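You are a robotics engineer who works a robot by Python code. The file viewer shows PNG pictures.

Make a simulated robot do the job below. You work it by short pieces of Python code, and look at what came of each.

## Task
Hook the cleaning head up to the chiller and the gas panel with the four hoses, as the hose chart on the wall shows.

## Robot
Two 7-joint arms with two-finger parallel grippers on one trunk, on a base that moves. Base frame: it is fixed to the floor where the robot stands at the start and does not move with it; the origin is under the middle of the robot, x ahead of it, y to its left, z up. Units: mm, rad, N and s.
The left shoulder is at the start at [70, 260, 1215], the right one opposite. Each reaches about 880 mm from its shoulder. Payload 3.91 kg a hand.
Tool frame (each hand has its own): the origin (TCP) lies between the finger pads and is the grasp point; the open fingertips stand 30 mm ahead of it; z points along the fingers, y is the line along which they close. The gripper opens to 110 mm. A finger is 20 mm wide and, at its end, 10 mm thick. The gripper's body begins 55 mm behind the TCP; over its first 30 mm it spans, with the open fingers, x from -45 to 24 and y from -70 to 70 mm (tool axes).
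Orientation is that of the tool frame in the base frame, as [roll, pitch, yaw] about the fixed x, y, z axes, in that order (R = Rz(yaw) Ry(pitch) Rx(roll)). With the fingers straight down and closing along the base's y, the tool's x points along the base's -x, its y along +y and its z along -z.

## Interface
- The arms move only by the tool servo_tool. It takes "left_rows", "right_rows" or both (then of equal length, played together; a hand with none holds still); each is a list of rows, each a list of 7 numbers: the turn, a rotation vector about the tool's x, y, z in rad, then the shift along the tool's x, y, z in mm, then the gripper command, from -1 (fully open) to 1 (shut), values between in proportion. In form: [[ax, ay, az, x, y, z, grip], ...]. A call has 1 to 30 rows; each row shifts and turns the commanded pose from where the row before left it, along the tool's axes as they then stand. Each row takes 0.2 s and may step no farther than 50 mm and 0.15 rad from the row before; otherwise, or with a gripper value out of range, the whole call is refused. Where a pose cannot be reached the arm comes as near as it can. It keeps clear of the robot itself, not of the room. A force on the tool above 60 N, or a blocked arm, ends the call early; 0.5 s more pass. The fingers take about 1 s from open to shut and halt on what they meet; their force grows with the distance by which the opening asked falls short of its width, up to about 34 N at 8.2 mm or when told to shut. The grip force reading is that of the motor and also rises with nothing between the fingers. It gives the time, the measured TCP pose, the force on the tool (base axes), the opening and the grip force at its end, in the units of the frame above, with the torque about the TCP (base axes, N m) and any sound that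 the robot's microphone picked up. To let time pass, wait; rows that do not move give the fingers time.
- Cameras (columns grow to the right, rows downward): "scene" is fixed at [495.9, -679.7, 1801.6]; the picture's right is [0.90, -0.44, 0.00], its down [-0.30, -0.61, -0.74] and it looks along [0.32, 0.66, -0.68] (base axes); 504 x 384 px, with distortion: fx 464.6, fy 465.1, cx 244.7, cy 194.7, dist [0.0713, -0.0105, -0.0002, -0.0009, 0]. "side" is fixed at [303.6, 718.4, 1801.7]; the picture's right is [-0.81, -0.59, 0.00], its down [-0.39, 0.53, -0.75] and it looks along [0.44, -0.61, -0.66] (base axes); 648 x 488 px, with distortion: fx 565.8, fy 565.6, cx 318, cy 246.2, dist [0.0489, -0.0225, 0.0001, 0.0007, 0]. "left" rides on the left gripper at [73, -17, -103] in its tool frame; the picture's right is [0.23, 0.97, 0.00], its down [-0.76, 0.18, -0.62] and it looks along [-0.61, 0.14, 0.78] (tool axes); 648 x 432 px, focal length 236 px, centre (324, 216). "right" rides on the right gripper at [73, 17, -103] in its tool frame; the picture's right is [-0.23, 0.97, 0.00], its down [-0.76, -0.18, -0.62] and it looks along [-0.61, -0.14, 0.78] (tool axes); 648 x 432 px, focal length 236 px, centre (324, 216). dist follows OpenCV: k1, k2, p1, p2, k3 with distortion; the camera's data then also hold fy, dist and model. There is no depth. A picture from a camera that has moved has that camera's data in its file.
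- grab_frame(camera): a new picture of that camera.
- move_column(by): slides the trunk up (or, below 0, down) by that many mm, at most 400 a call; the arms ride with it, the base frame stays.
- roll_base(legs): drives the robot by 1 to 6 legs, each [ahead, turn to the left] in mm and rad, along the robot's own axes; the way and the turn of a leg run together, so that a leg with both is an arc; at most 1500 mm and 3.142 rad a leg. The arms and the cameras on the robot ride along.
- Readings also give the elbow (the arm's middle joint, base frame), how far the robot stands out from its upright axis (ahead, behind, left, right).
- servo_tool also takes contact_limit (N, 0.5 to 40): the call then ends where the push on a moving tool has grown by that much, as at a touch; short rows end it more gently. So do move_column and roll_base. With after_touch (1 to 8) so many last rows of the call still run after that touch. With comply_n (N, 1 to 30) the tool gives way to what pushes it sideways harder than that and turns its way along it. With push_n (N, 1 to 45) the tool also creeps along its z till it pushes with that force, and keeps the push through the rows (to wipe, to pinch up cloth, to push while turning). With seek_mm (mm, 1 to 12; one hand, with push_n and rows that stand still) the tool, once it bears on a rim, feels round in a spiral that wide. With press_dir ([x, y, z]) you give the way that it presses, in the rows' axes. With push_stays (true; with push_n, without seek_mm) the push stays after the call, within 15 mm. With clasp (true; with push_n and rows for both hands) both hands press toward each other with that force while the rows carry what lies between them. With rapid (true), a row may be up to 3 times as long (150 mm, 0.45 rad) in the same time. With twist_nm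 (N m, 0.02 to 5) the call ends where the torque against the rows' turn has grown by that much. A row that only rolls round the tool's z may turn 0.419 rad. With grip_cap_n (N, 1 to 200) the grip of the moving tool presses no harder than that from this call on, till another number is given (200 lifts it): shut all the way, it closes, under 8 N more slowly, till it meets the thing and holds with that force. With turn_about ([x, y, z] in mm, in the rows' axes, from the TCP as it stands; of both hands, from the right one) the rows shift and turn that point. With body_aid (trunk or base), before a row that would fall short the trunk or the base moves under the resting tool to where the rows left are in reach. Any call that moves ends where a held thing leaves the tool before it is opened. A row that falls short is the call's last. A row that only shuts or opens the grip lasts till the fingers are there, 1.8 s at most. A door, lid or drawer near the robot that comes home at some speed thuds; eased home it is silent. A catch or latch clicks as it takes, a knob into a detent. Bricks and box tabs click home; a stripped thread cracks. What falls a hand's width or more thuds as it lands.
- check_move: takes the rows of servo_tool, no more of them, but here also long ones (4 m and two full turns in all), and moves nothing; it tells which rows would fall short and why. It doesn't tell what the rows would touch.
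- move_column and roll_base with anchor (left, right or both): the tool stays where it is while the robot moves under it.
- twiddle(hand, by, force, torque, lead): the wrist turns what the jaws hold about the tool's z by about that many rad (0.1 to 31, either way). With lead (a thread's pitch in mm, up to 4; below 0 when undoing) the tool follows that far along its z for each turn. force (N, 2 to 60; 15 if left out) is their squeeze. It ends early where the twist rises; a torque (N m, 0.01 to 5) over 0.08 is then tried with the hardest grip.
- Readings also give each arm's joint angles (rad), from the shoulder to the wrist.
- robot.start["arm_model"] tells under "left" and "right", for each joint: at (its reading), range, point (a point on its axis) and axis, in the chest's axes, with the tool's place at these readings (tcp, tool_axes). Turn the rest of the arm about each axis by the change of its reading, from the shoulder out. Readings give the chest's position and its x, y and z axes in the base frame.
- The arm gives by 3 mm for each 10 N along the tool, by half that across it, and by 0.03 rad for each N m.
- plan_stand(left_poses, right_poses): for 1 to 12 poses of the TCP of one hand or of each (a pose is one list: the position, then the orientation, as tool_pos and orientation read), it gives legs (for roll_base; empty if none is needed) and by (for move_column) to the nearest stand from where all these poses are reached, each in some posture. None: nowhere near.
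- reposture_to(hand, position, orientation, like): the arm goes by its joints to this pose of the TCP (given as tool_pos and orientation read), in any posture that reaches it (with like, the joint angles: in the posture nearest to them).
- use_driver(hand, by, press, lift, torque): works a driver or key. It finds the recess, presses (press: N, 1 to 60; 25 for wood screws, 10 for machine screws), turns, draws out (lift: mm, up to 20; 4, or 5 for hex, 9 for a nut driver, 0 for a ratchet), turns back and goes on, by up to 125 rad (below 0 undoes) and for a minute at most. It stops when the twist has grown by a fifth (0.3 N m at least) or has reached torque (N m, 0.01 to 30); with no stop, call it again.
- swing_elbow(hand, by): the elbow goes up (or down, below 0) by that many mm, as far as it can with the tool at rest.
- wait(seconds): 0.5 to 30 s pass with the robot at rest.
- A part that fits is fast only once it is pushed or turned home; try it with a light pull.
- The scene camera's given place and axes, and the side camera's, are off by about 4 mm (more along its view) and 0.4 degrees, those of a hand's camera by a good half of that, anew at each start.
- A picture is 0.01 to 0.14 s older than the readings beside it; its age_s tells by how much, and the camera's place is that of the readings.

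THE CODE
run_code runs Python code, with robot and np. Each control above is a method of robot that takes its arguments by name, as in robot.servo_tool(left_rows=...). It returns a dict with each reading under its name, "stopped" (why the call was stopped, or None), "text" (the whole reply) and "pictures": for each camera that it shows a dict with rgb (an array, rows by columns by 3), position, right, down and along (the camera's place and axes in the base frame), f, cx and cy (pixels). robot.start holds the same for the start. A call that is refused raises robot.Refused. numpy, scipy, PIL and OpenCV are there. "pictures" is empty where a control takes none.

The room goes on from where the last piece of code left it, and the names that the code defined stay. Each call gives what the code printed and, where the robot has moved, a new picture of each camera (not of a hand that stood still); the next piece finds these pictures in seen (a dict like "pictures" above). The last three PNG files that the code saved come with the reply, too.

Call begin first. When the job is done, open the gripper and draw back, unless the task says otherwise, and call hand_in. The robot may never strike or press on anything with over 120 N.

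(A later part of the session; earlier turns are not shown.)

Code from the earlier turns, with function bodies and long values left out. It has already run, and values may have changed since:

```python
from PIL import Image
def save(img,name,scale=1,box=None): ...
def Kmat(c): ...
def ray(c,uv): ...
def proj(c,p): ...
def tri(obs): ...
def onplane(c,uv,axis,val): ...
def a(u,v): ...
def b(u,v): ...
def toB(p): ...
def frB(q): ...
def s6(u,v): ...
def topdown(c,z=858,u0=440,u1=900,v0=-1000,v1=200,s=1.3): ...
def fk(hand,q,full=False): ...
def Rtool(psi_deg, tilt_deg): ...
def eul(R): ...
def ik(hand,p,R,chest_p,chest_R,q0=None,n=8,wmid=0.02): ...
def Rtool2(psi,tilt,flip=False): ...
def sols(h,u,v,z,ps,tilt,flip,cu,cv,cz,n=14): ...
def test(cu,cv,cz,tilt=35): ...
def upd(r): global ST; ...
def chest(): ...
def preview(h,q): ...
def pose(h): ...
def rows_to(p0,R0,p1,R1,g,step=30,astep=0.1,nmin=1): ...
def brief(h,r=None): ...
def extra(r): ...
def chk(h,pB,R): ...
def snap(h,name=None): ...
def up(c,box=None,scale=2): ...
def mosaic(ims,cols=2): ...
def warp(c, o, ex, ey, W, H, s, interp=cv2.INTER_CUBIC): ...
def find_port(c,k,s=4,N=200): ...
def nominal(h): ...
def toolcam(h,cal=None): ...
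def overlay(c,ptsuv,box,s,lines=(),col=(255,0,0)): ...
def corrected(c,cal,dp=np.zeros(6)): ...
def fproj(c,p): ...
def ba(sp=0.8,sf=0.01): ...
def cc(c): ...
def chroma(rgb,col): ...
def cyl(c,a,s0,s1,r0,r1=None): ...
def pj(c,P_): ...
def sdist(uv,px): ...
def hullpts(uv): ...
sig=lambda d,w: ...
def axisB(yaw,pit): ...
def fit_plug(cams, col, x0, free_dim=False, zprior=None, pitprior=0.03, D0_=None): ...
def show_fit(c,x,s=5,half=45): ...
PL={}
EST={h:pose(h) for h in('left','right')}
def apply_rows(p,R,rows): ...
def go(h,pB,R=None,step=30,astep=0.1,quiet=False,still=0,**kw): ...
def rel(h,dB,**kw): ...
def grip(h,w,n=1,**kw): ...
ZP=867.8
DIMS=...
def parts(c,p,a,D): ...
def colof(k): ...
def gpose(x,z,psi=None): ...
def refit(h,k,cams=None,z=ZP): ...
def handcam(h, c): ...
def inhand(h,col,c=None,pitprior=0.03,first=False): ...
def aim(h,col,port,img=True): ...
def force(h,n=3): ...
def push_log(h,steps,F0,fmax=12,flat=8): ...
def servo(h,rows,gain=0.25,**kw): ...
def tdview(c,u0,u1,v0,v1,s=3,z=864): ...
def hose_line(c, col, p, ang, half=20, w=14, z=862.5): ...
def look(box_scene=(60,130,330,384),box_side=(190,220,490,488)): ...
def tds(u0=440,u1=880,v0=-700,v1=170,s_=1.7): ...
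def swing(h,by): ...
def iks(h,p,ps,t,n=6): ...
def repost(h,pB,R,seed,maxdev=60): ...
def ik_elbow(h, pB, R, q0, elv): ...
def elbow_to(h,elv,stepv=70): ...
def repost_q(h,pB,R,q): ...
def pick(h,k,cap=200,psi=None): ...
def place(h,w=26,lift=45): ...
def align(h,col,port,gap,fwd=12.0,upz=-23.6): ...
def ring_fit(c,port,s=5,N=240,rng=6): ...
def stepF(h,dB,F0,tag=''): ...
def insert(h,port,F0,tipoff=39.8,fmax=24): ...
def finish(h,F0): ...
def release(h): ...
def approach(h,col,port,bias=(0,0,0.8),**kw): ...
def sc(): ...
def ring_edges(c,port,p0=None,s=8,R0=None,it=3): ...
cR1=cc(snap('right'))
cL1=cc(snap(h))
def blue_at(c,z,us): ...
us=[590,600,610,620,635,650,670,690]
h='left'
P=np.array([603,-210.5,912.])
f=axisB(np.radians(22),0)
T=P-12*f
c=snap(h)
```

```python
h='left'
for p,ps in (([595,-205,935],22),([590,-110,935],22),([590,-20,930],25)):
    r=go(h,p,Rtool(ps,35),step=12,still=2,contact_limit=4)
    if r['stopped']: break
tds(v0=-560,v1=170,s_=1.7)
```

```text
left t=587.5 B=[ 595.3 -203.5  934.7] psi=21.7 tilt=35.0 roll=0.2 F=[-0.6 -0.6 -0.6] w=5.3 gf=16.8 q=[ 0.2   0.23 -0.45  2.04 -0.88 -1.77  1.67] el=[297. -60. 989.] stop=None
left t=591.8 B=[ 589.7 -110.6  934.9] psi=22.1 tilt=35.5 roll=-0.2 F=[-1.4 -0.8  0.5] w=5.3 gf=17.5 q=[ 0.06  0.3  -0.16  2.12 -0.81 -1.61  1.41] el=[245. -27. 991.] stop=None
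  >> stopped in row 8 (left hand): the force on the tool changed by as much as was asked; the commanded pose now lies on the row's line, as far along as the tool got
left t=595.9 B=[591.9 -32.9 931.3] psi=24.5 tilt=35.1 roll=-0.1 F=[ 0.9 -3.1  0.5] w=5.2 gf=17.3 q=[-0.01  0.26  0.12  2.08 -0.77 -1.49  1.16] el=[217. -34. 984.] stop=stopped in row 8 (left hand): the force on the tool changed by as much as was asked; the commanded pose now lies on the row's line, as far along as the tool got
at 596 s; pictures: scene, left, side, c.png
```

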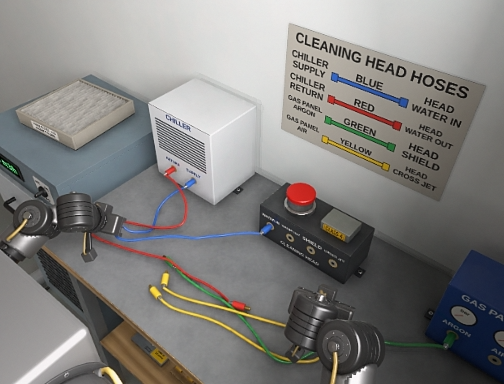

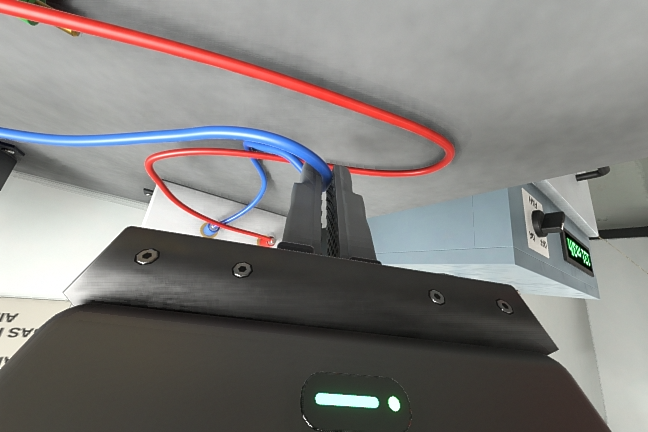

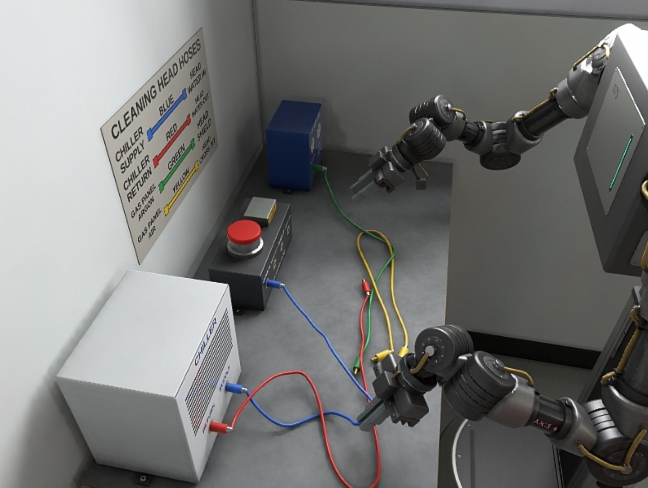

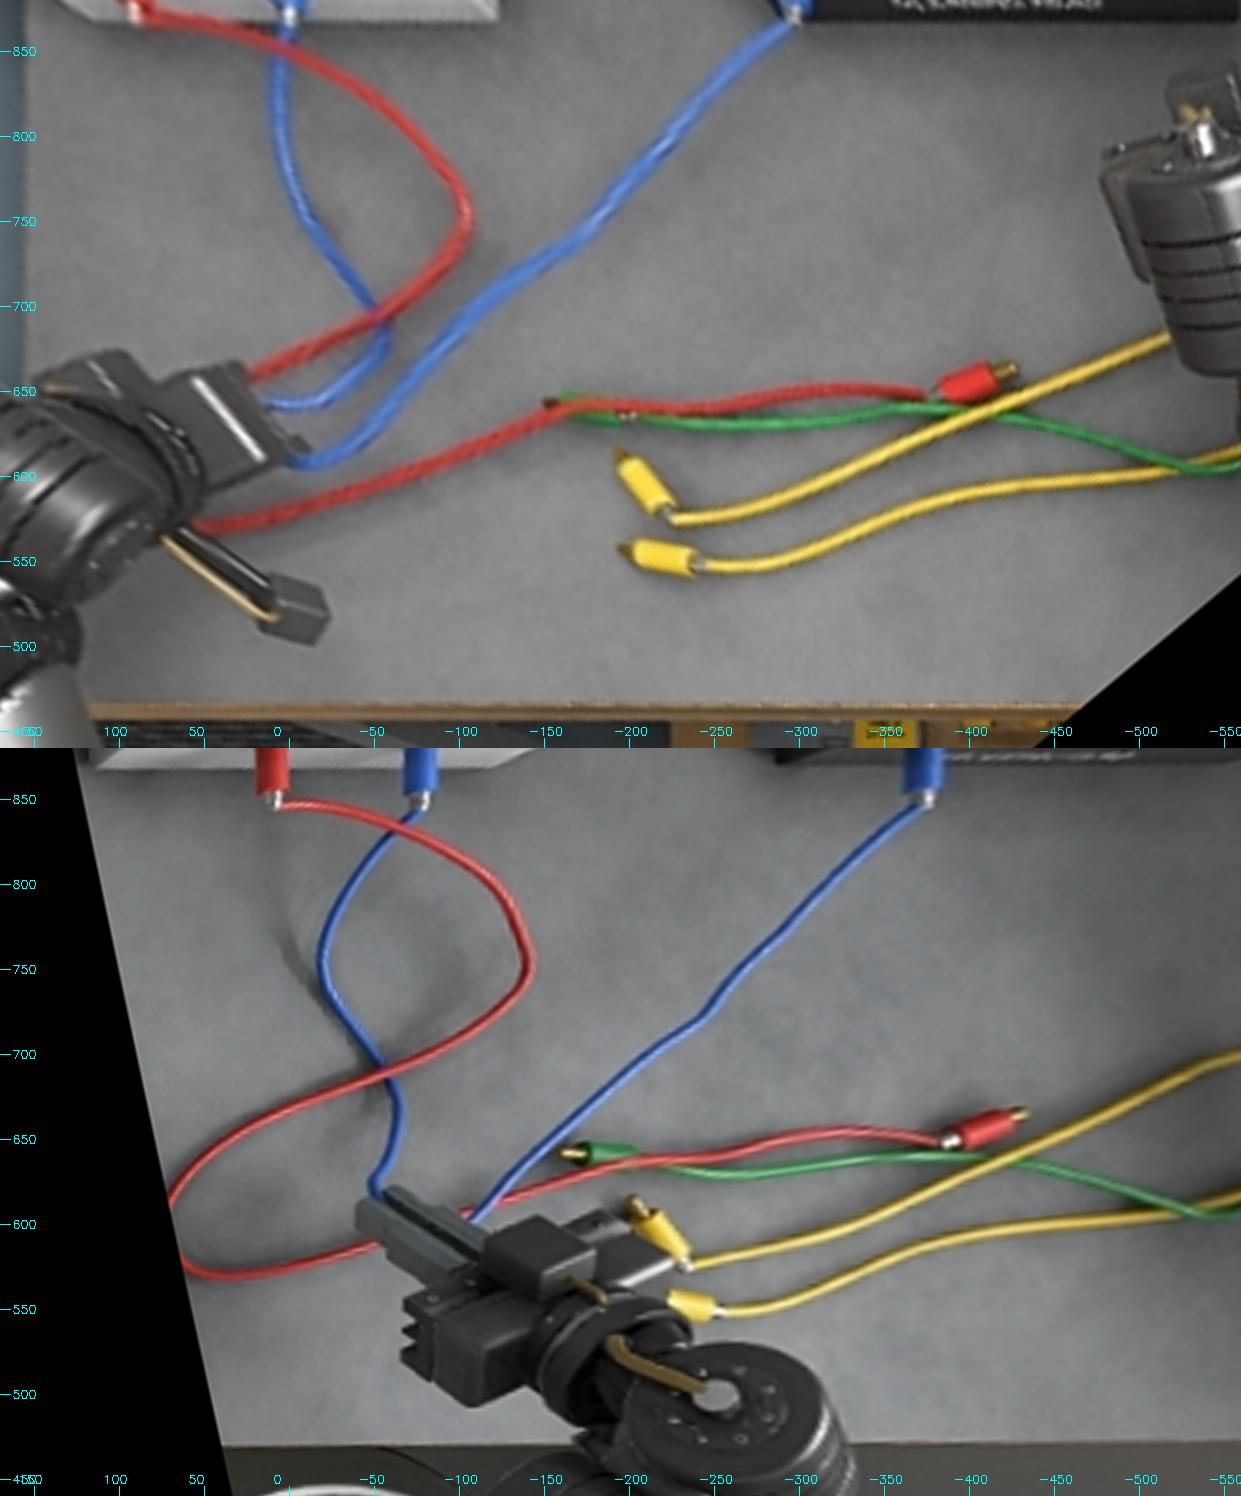

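```python
h='left'
r=go(h,[605,-36,910],Rtool(25,33),step=6,still=1,contact_limit=4)
r=go(h,[612,-34,893.5],step=3,still=2,contact_limit=4)
grip(h,26,3)
rel(h,[0,0,45],step=8,still=1)
go(h,[640,-80,1000],Rtool(0,45),step=20,still=2)
tds(v0=-660,v1=170,s_=1.7)
```

```text
left t=597.4 B=[601.9 -36.4 910.7] psi=25.3 tilt=33.2 roll=0.1 F=[-1.1 -0.1  1.8] w=5.1 gf=17.8 q=[ 0.02  0.33  0.02  1.99 -0.74 -1.47  1.24] el=[233. -13. 994.] stop=None
left t=599.4 B=[609.8 -33.2 893.3] psi=25.3 tilt=33.2 roll=0.2 F=[-1.8 -0.5  1.3] w=5.1 gf=17.7 q=[ 0.05  0.44 -0.13  1.93 -0.65 -1.4   1.32] el=[ 238.   25. 1013.] stop=None
left t=600.4 B=[609.4 -31.7 893.9] psi=25.4 tilt=33.1 roll=0.2 F=[0.3 1.  2.1] w=26.3 gf=0.2 q=[ 0.05  0.44 -0.13  1.93 -0.65 -1.4   1.32] el=[ 238.   24. 1009.] stop=None
left t=602.0 B=[609.2 -34.6 935.9] psi=25.1 tilt=33.1 roll=0.0 F=[-0.4 -1.2  0.3] w=26.8 gf=0.1 q=[ 0.06  0.16  0.21  2.04 -0.79 -1.56  1.04] el=[247. -68. 980.] stop=None
left t=605.6 B=[639.  -78.1 999.6] psi=0.1 tilt=44.6 roll=-0.1 F=[-0.5  0.6  0. ] w=26.8 gf=0.0 q=[ 0.18 -0.14  0.07  2.15  1.02 -1.5  -1.17] el=[ 294. -183.  984.] stop=None
at 606 s; pictures: scene, left, side, c.png
```

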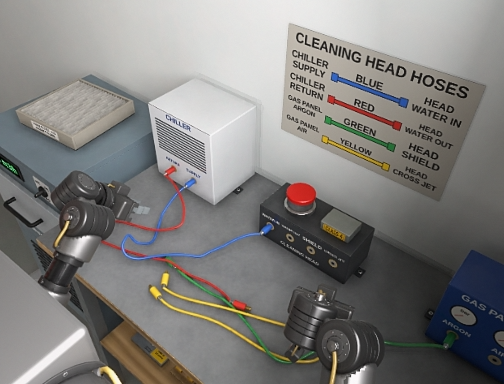

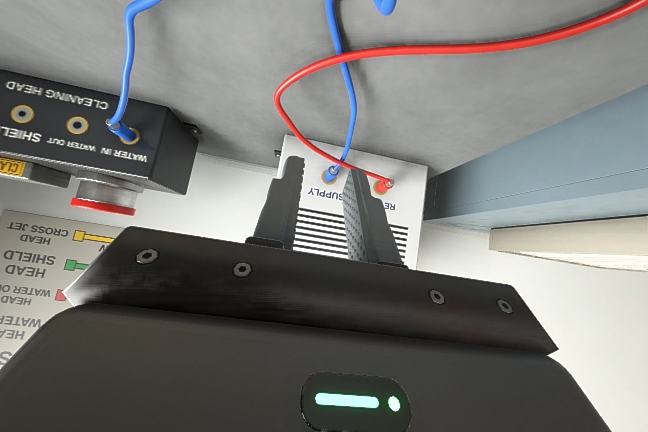

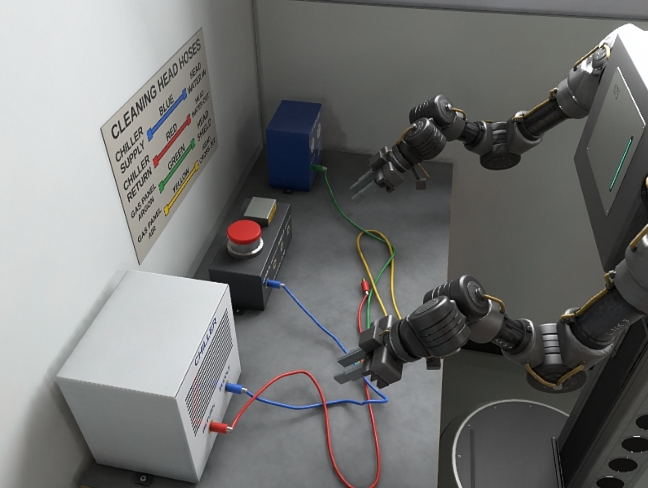

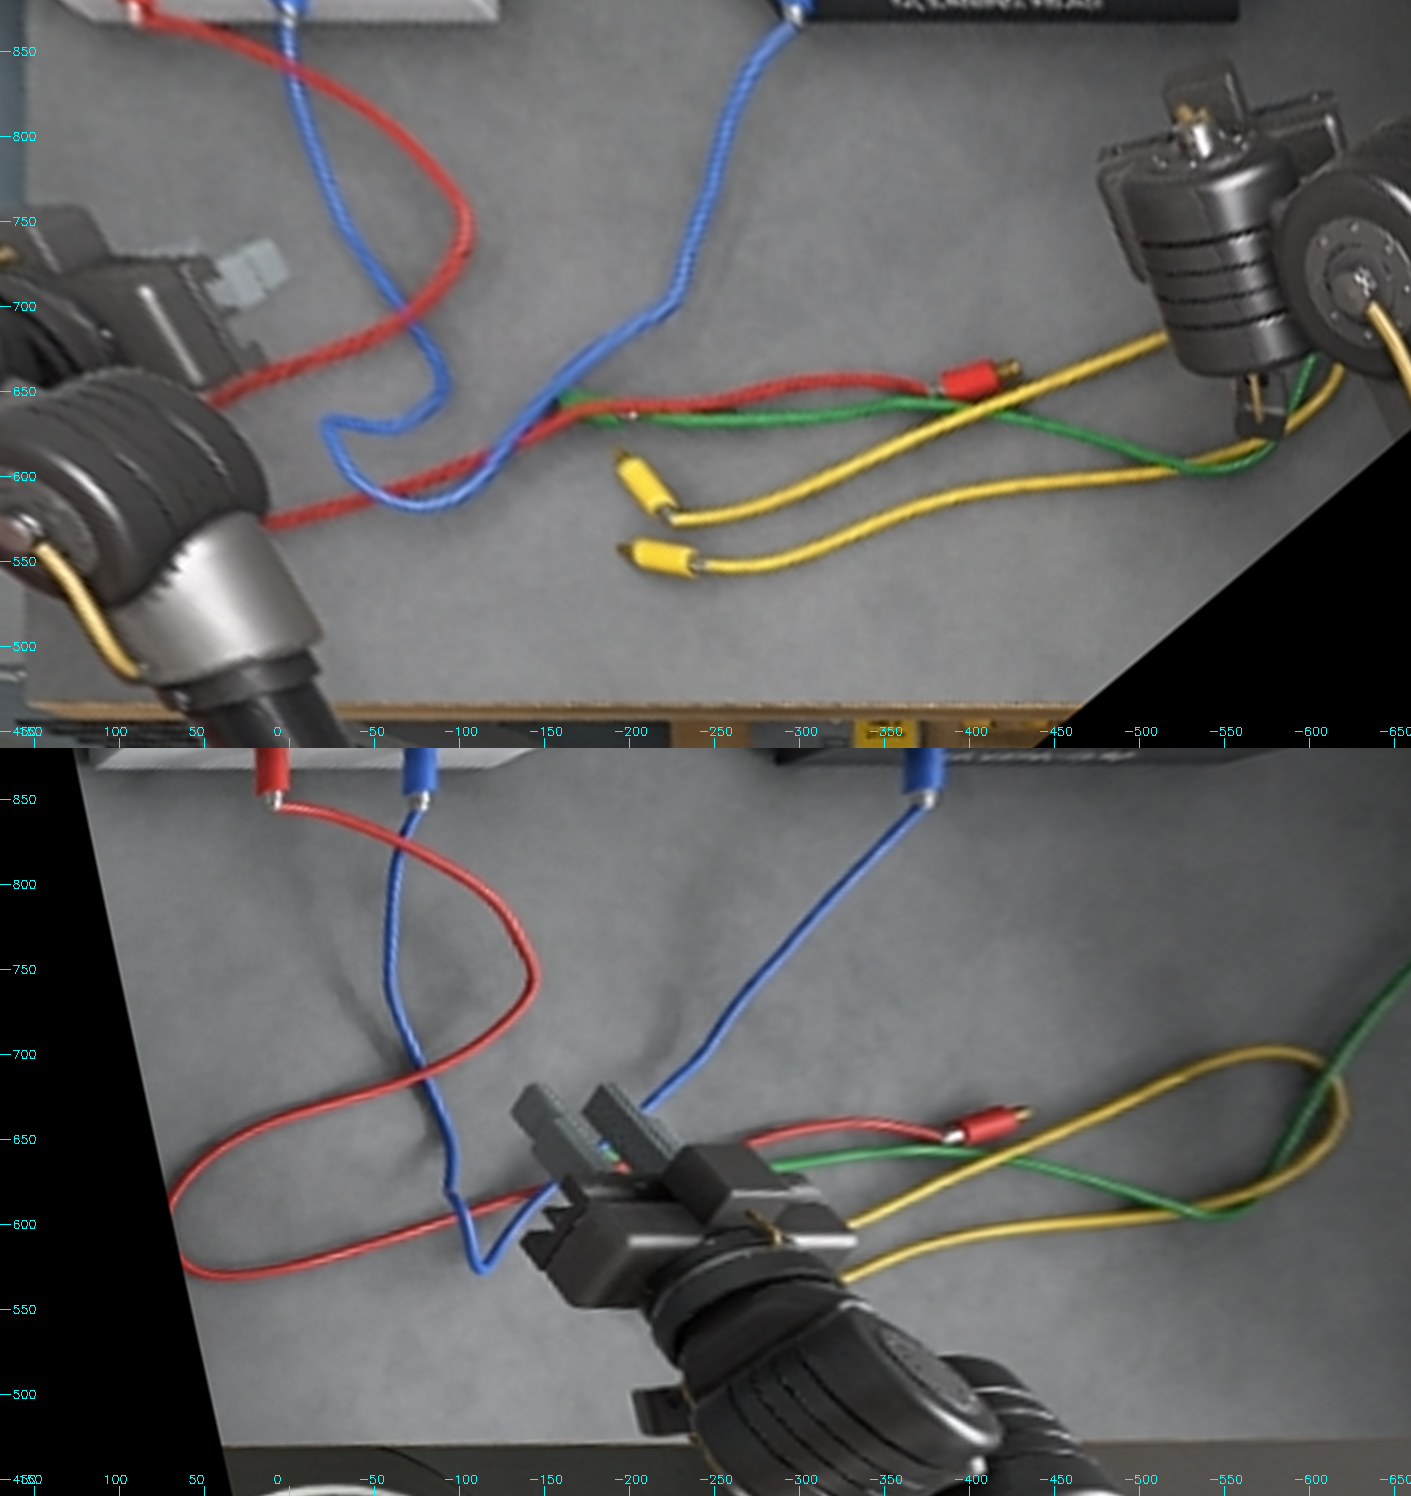

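```python
h='left'
go(h,[690,-60,1015],Rtool(0,50),step=20,still=1)
elbow_to(h,40)
iks('right',[590,-215,892],40,33);iks('right',[550,-230,892],82,33)
```

```text
>> left hand out of reach, approached as far as the arm can: row 2 (row 2: the arm would meet the robot's body; short by 19.0 mm and 0.035 rad)
left t=607.1 B=[ 655.2  -72.8 1006.2] psi=0.2 tilt=46.6 roll=-0.0 F=[-0.6 -1.1  0.5] w=26.8 gf=0.0 q=[ 0.31 -0.18  0.13  2.09  1.45 -1.49 -1.65] el=[ 336. -198. 1002.] stop=None
elbow_to: stop 0.027891009092519646
left t=607.1 B=[ 655.2  -72.8 1006.2] psi=0.2 tilt=46.6 roll=-0.0 F=[-0.6 -1.1  0.5] w=26.8 gf=0.0 q=[ 0.31 -0.18  0.13  2.09  1.45 -1.49 -1.65] el=[ 336. -198. 1002.] stop=None
right [590, -215, 892] 40 33 0.27 [ 0.68 -0.13 -1.24  1.35 -0.63 -1.12  1.29] [ 441. -573. 1066.]
right [550, -230, 892] 82 33 0.38 [ 0.92 -0.02 -1.49  1.41 -0.86 -0.52  1.16] [ 505. -612. 1123.]
at 607 s; pictures: scene, left, side
```

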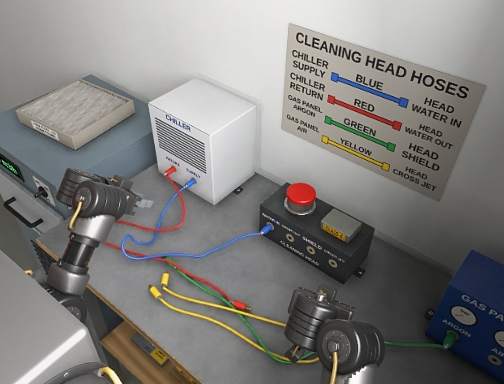

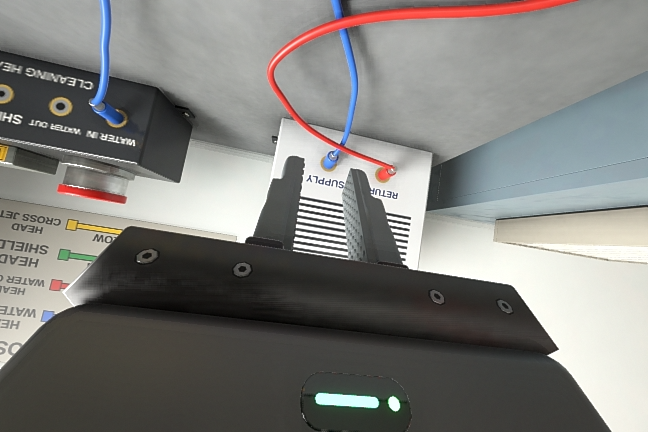

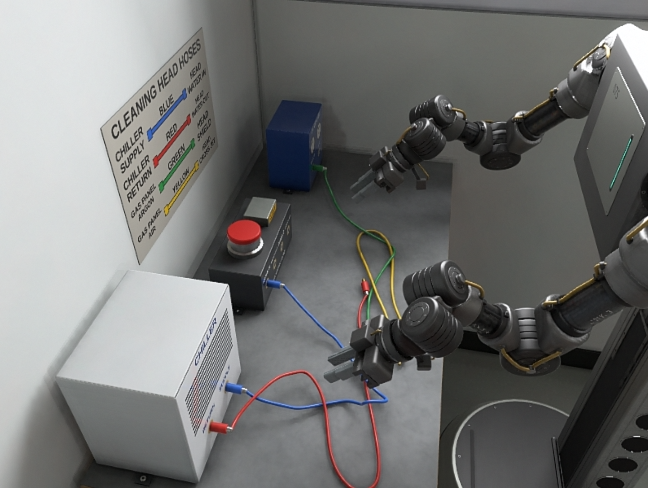

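```python
h='left';EST[h]=pose(h)
e,q=ik_elbow(h,np.array([660,-100,1030.]),Rtool(0,52),np.array([0.35,0.65,-0.64,2.16,-0.52,-1.31,1.36]),70)
print(e,np.round(q,2));preview(h,q)
```

```text
2.4008208423264207e-12 [ 0.27  0.59 -0.25  2.17 -0.99 -1.21  1.52]
0.0 [ 655.  -72. 1006.] el [ 337. -195. 1003.] wr [ 517.  -72. 1136.]
0.12 [ 676.  -42. 1040.] el [ 336. -160.  998.] wr [ 532.  -59. 1163.]
0.25 [ 696.  -28. 1075.] el [ 334. -126.  996.] wr [ 545.  -58. 1186.]
0.38 [ 712.  -32. 1104.] el [332. -91. 998.] wr [ 553.  -66. 1203.]
0.5 [ 722.  -49. 1121.] el [ 328.  -57. 1002.] wr [ 557.  -80. 1210.]
0.62 [ 723.  -72. 1121.] el [ 323.  -24. 1010.] wr [ 554.  -95. 1206.]
0.75 [ 713.  -94. 1103.] el [ 318.    9. 1020.] wr [ 545. -106. 1192.]
0.88 [ 692. -106. 1071.] el [ 312.   40. 1033.] wr [ 530. -108. 1171.]
1.0 [ 660. -100. 1030.] el [ 305.   70. 1049.] wr [ 510. -100. 1147.]
at 607 s; pictures: none, as the robot has not moved
```

```python
h='left'
repost_q(h,np.array([660,-100,1030.]),Rtool(0,52),q)
go(h,[715,20,1045],Rtool(0,50),step=25,still=1)
h='right'
go(h,[640,-420,990],Rtool(30,40),step=25,still=1)
PL['yA']=np.r_[597,-210,ZP,np.radians(40),0]
grip(h,26,1)
go(h,*gpose(PL['yA'],950),step=20,still=2)
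print(DIMS.keys(),colof('yA'))
c,x=refit(h,'yA');show_fit(c,x,6,70).save('a.png')
tdview(c,500,720,-420,-80,3.5,865).save('b.png')
```

```text
left t=611.0 B=[ 660.  -100.  1028.9] psi=0.0 tilt=52.1 roll=0.1 F=[-0.9 -0.3 -0.9] w=26.8 gf=0.1 q=[ 0.27  0.61 -0.28  2.17 -0.94 -1.2   1.51] el=[ 302.   74. 1053.] stop=None
left t=612.6 B=[ 715.5   20.  1045.9] psi=-0.2 tilt=49.8 roll=-0.2 F=[ 0.2 -1.   0.3] w=26.8 gf=0.0 q=[ 0.36  0.78 -0.14  1.89 -1.01 -0.86  1.45] el=[ 315.  125. 1106.] stop=None
right t=614.9 B=[ 640.1 -418.3  990.9] psi=30.0 tilt=39.9 roll=0.2 F=[-0.3 -0.6  0.5] w=32.4 gf=0.0 q=[ 0.82  0.3  -1.05  1.92 -1.33 -1.1   2.06] el=[ 483. -734. 1109.] stop=None
right t=615.7 B=[ 639.3 -418.3  993.4] psi=29.9 tilt=39.9 roll=0.1 F=[ 0.4 -0.2  0.4] w=25.6 gf=0.0 q=[ 0.82  0.3  -1.05  1.92 -1.33 -1.1   2.07] el=[ 486. -737. 1110.] stop=None
right t=618.6 B=[ 588.4 -218.5  949.9] psi=39.7 tilt=33.2 roll=-0.2 F=[0.3 0.2 1.1] w=25.6 gf=0.1 q=[ 0.92 -0.15 -1.35  1.44 -1.09 -1.05  1.92] el=[ 498. -564. 1132.] stop=None
dict_keys(['blue', 'red', 'green', 'yellow']) yellow
yA [ 591.786 -217.466  867.802] [38.656  0.67 ]
at 619 s; pictures: scene, right, left, side, a.png, b.png
```

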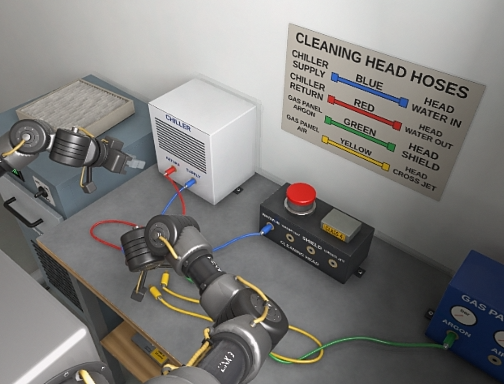

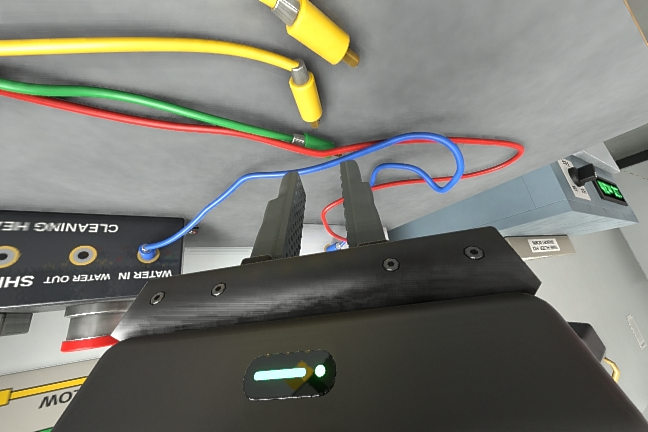

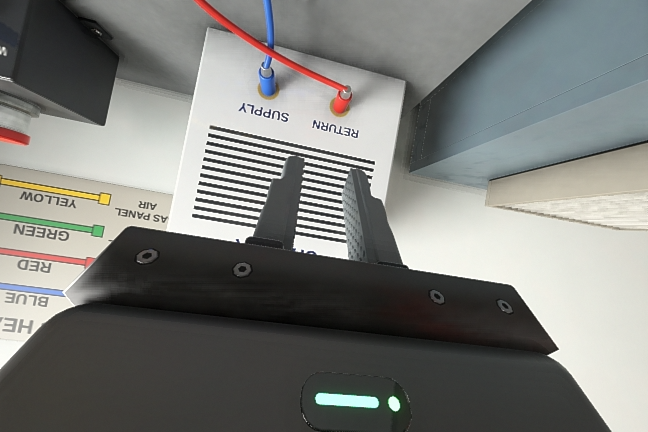

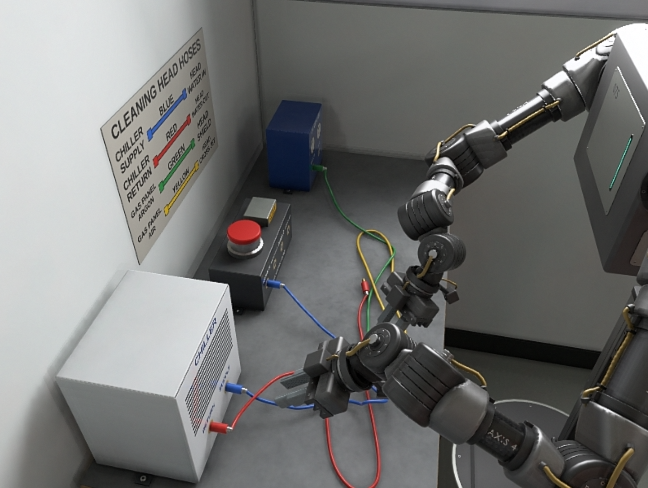

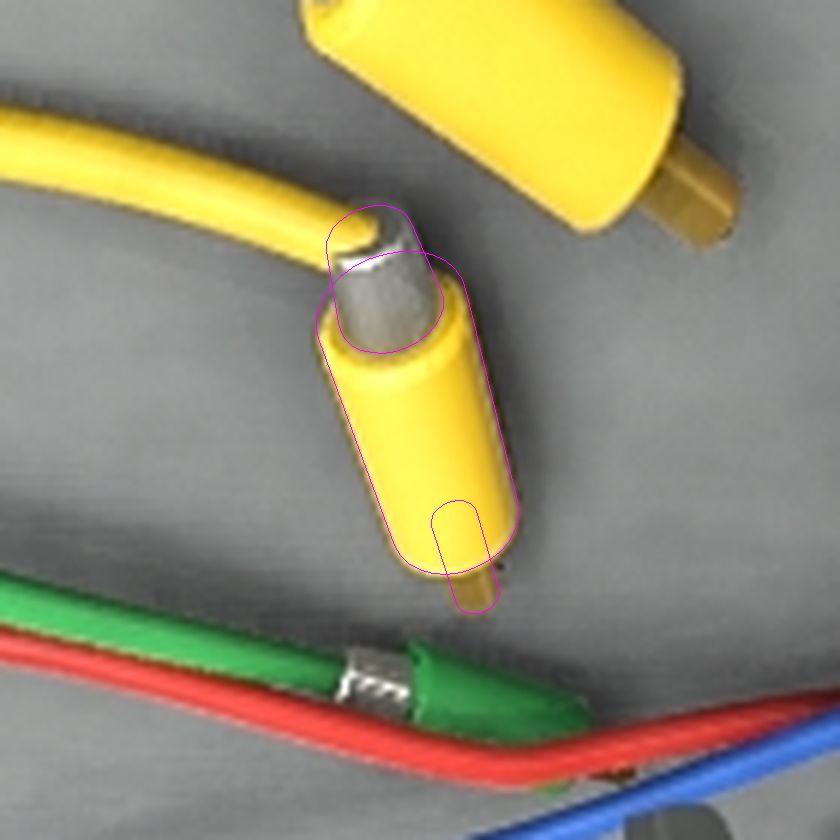

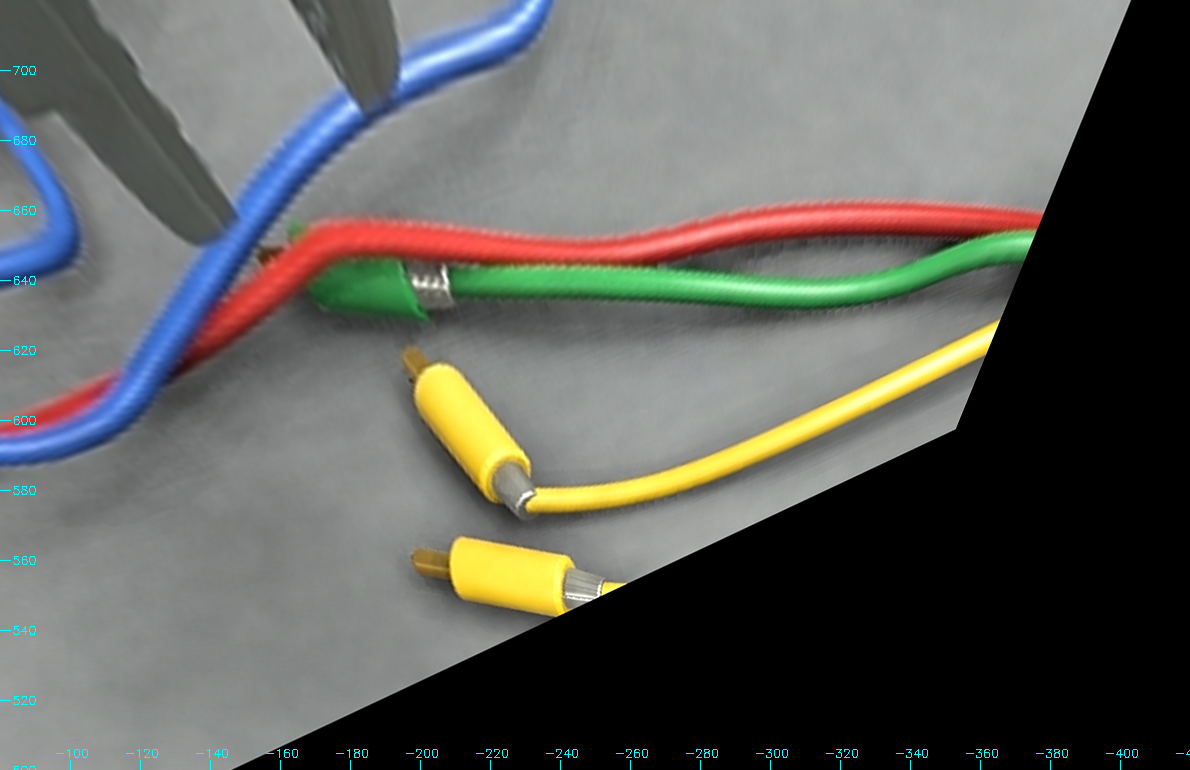

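```python
h='right'
go(h,*gpose(PL['yA'],918),step=12,still=3)
c,x=refit(h,'yA');show_fit(c,x,6,70).save('a.png')
ok=pick(h,'yA');print(ok)
if ok:
    rel(h,[0,0,25],step=6,still=2,contact_limit=6)
    c,x=inhand(h,'yellow');show_fit(c,x,7,50).save('b.png')
```

```text
right t=619.8 B=[ 582.5 -228.5  919.4] psi=38.7 tilt=33.1 roll=-0.1 F=[-0.9  0.4  1.1] w=25.6 gf=0.0 q=[ 0.89 -0.12 -1.43  1.43 -0.94 -1.05  1.86] el=[ 491. -576. 1121.] stop=None
yA [ 591.928 -216.999  867.803] [38.438  0.807]
right t=622.2 B=[ 583.3 -224.7  891.3] psi=38.3 tilt=33.1 roll=-0.2 F=[ 0.1 -0.1  0.1] w=25.6 gf=0.0 q=[ 0.88 -0.12 -1.51  1.37 -0.79 -1.01  1.78] el=[ 490. -573. 1115.] stop=None
right t=623.2 B=[ 583.3 -224.3  891.1] psi=38.2 tilt=33.1 roll=-0.0 F=[-0.2 -0.8  0.7] w=14.6 gf=34.0 q=[ 0.88 -0.12 -1.51  1.37 -0.79 -1.    1.78] el=[ 490. -573. 1115.] stop=None
True
right t=624.8 B=[ 581.2 -223.6  915.3] psi=38.2 tilt=33.1 roll=0.1 F=[ 0.3 -0.6 -0.1] w=14.6 gf=34.1 q=[ 0.87 -0.13 -1.42  1.42 -0.92 -1.06  1.83] el=[ 489. -572. 1116.] stop=None
in hand: fwd 9.1 lat -0.9 up -23.7 dyaw -3.8 pitch 0.5
at 625 s; pictures: scene, right, side, a.png, b.png
```

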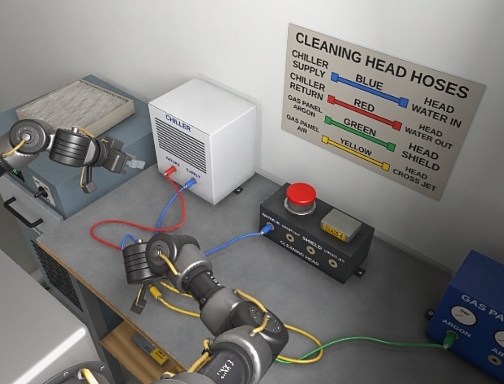

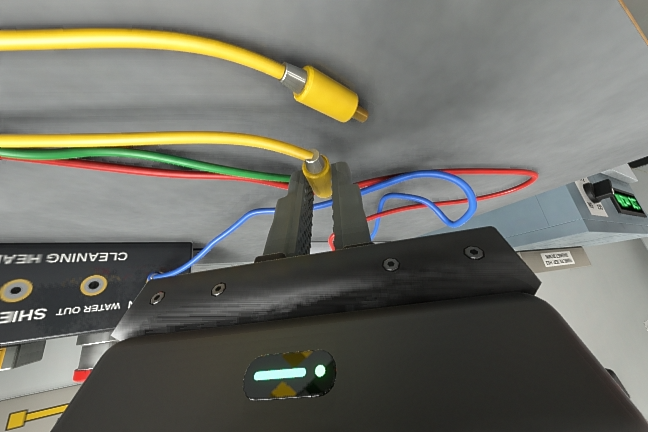

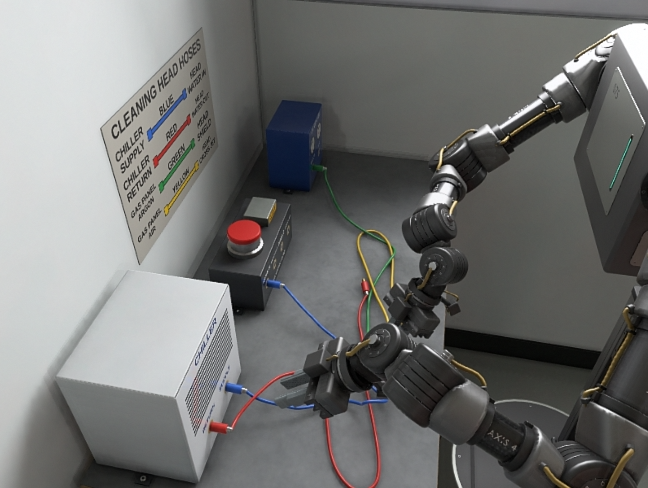

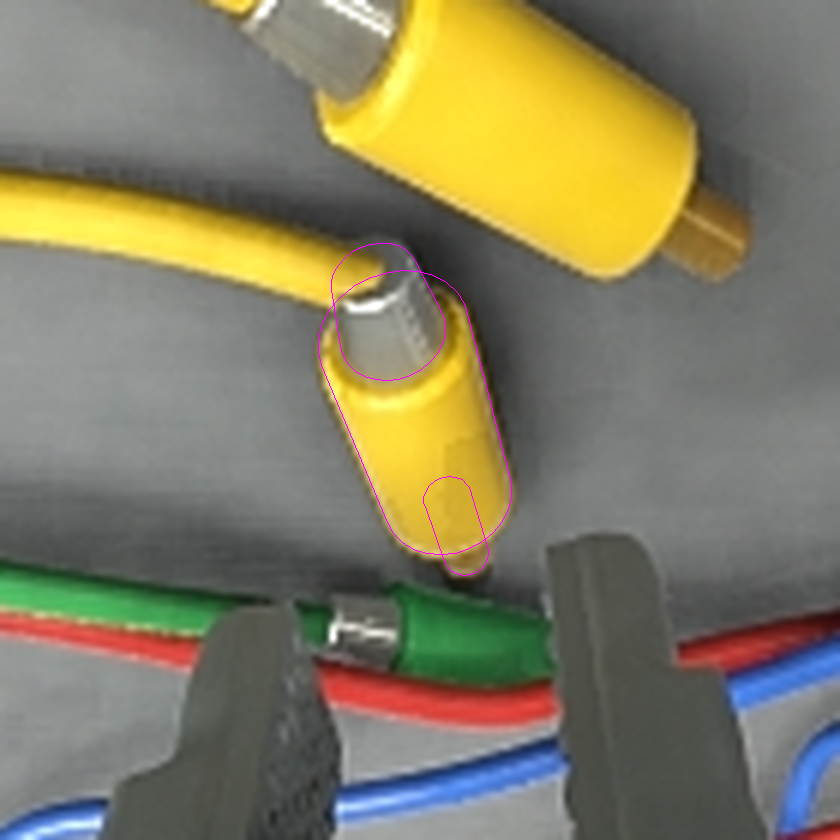

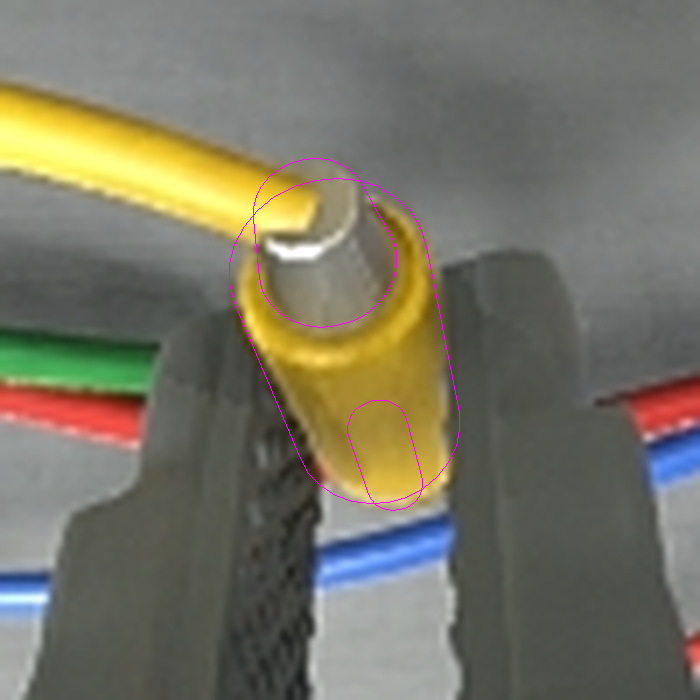

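```python
h='right'
r=go(h,[600,-260,985],Rtool(35,38),step=15,contact_limit=6)
if not r['stopped']: r=go(h,[700,-430,1020],Rtool(15,47),step=20,contact_limit=6,still=1)
if not r['stopped']:
    swing(h,-90)
    r=go(h,[750,-600,1020],Rtool(5,46),step=20,contact_limit=6,still=1)
tds(v0=-900,v1=-50,s_=1.7)
```

```text
right t=628.3 B=[ 598.9 -257.1  984.6] psi=35.0 tilt=37.8 roll=0.1 F=[-0.4  0.4 -0.2] w=14.6 gf=33.9 q=[ 0.88 -0.08 -1.22  1.62 -1.27 -1.18  2.08] el=[ 499. -592. 1122.] stop=None
right t=636.8 B=[ 697.9 -431.5 1020.6] psi=14.9 tilt=47.2 roll=-0.0 F=[-0.5  0.2  0.1] w=14.3 gf=34.2 q=[ 0.91  0.28 -1.09  1.83 -1.22 -1.26  2.18] el=[ 503. -734. 1131.] stop=None
right t=638.1 B=[ 697.6 -430.8 1021.6] psi=14.9 tilt=47.2 roll=-0.0 F=[0.  0.5 0.8] w=14.4 gf=34.1 q=[ 0.58  0.2  -0.74  1.88 -0.81 -1.4   1.4 ] el=[ 430. -709. 1049.] stop=None
right t=645.6 B=[ 752.  -600.9 1019.3] psi=5.3 tilt=46.0 roll=0.1 F=[-1.   0.8  0.4] w=14.6 gf=34.2 q=[ 0.48  0.31 -0.28  1.83 -1.02 -1.28  1.32] el=[ 401. -762. 1042.] stop=None
at 646 s; pictures: scene, right, side, c.png
```

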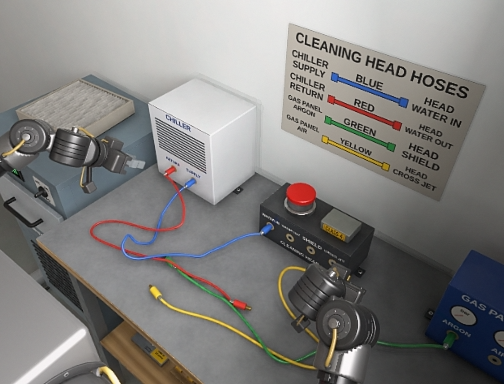

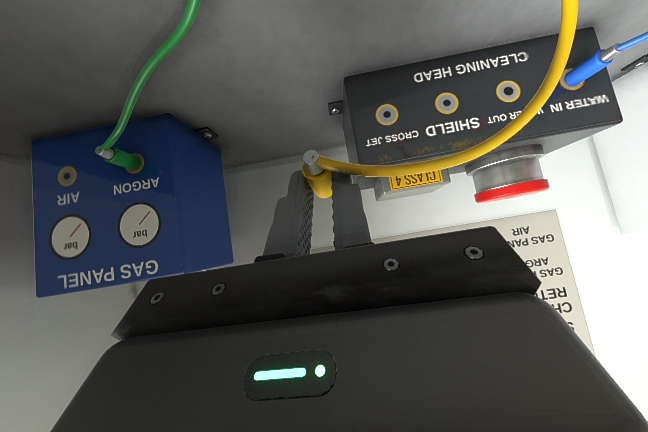

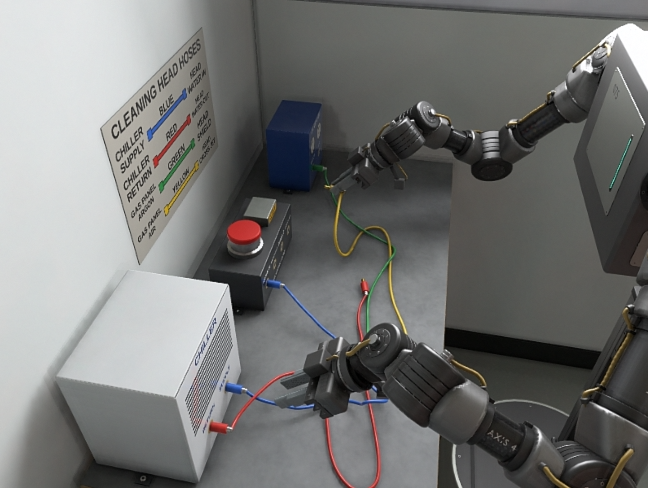

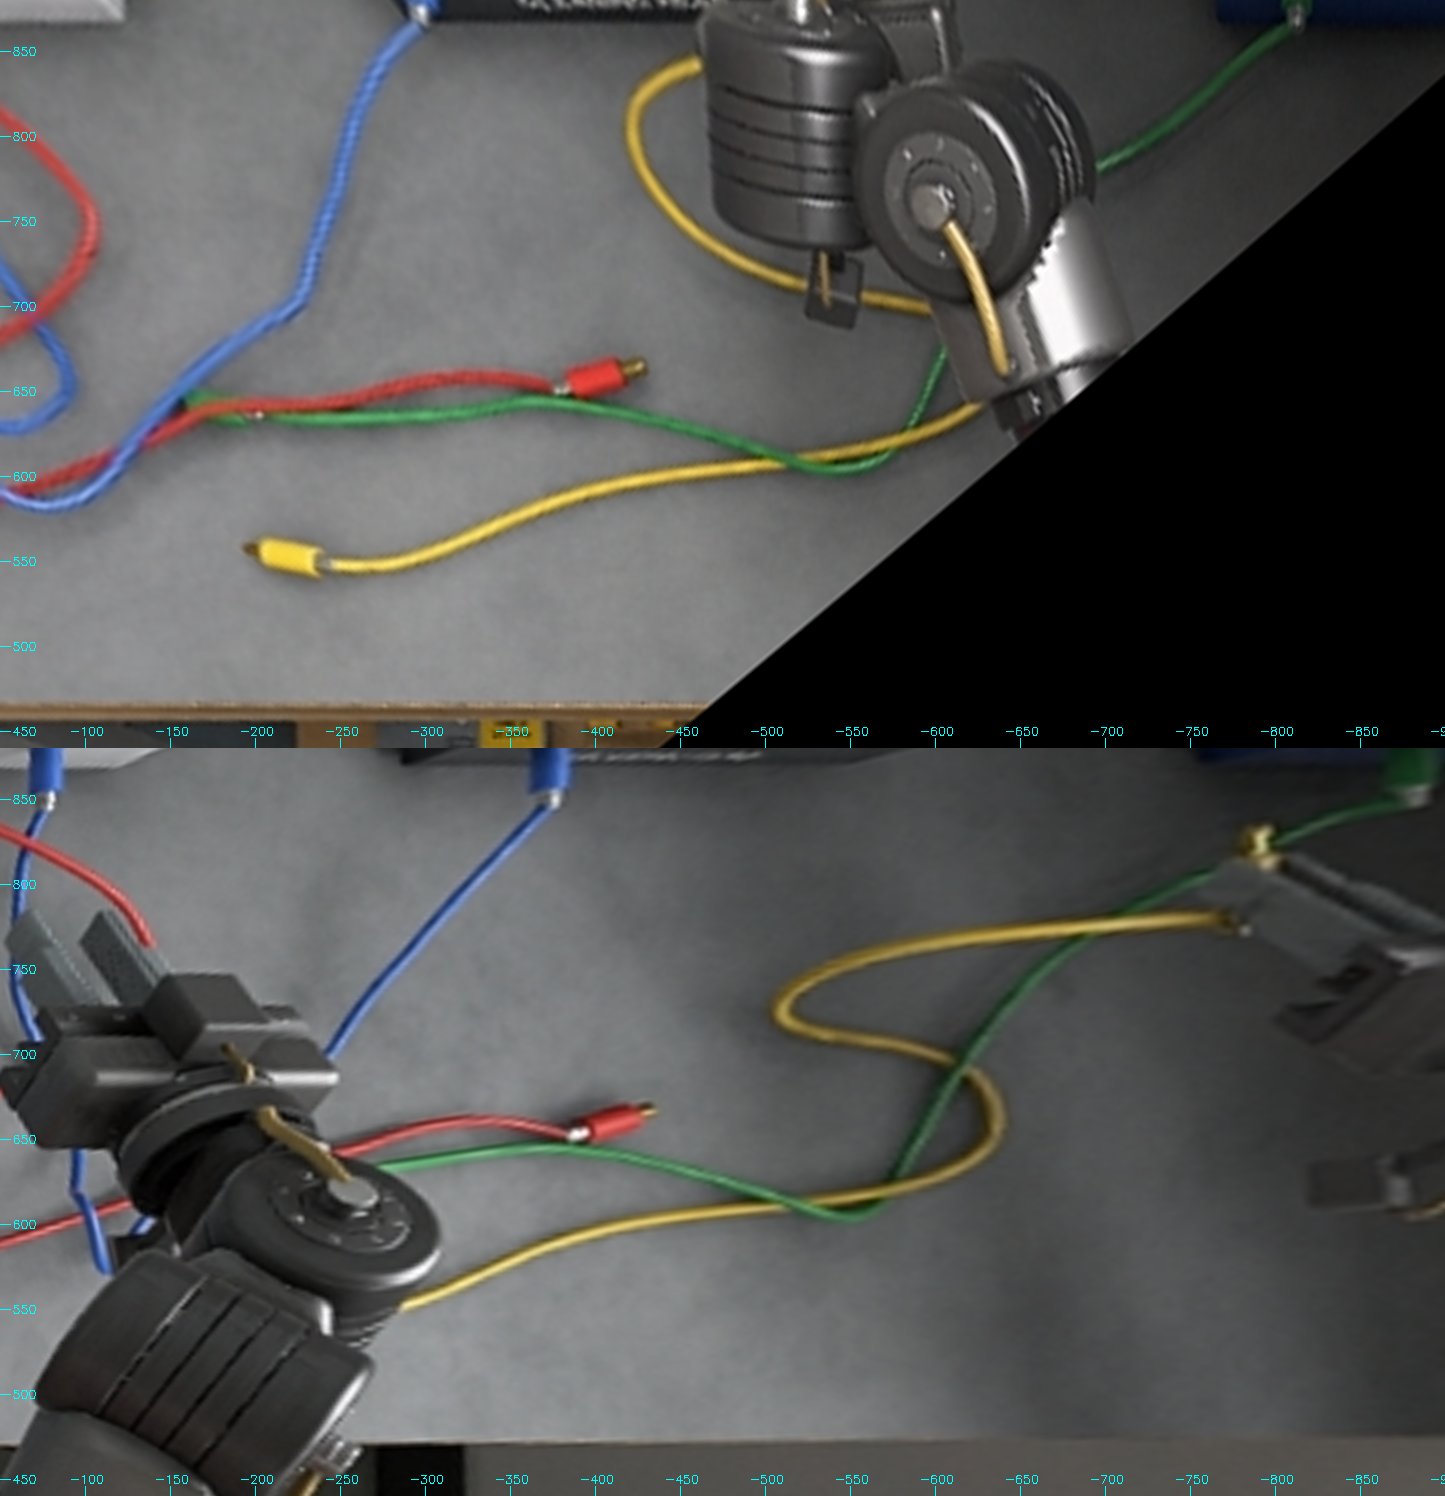

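```python
h='right'
r=go(h,[755,-760,1000],Rtool(0,42),step=20,contact_limit=5)
if not r['stopped']: r=go(h,[760,-860,965],Rtool(-5,36),step=15,contact_limit=4,still=1)
tds(v0=-950,v1=-100,s_=1.7)
```

```text
right t=652.5 B=[ 754.9 -759.1  999.1] psi=0.1 tilt=41.9 roll=-0.0 F=[ 0.4 -0.5 -0.1] w=14.6 gf=34.2 q=[ 0.44  0.5  -0.04  1.69 -1.16 -1.06  1.31] el=[ 378. -837. 1065.] stop=None
right t=657.2 B=[ 760.2 -860.2  964.2] psi=-5.1 tilt=35.9 roll=-0.2 F=[ 0.   0.  -1.1] w=14.6 gf=34.2 q=[ 0.47  0.61  0.    1.43 -1.08 -0.95  1.18] el=[ 373. -870. 1085.] stop=None
at 657 s; pictures: scene, right, side, c.png
```

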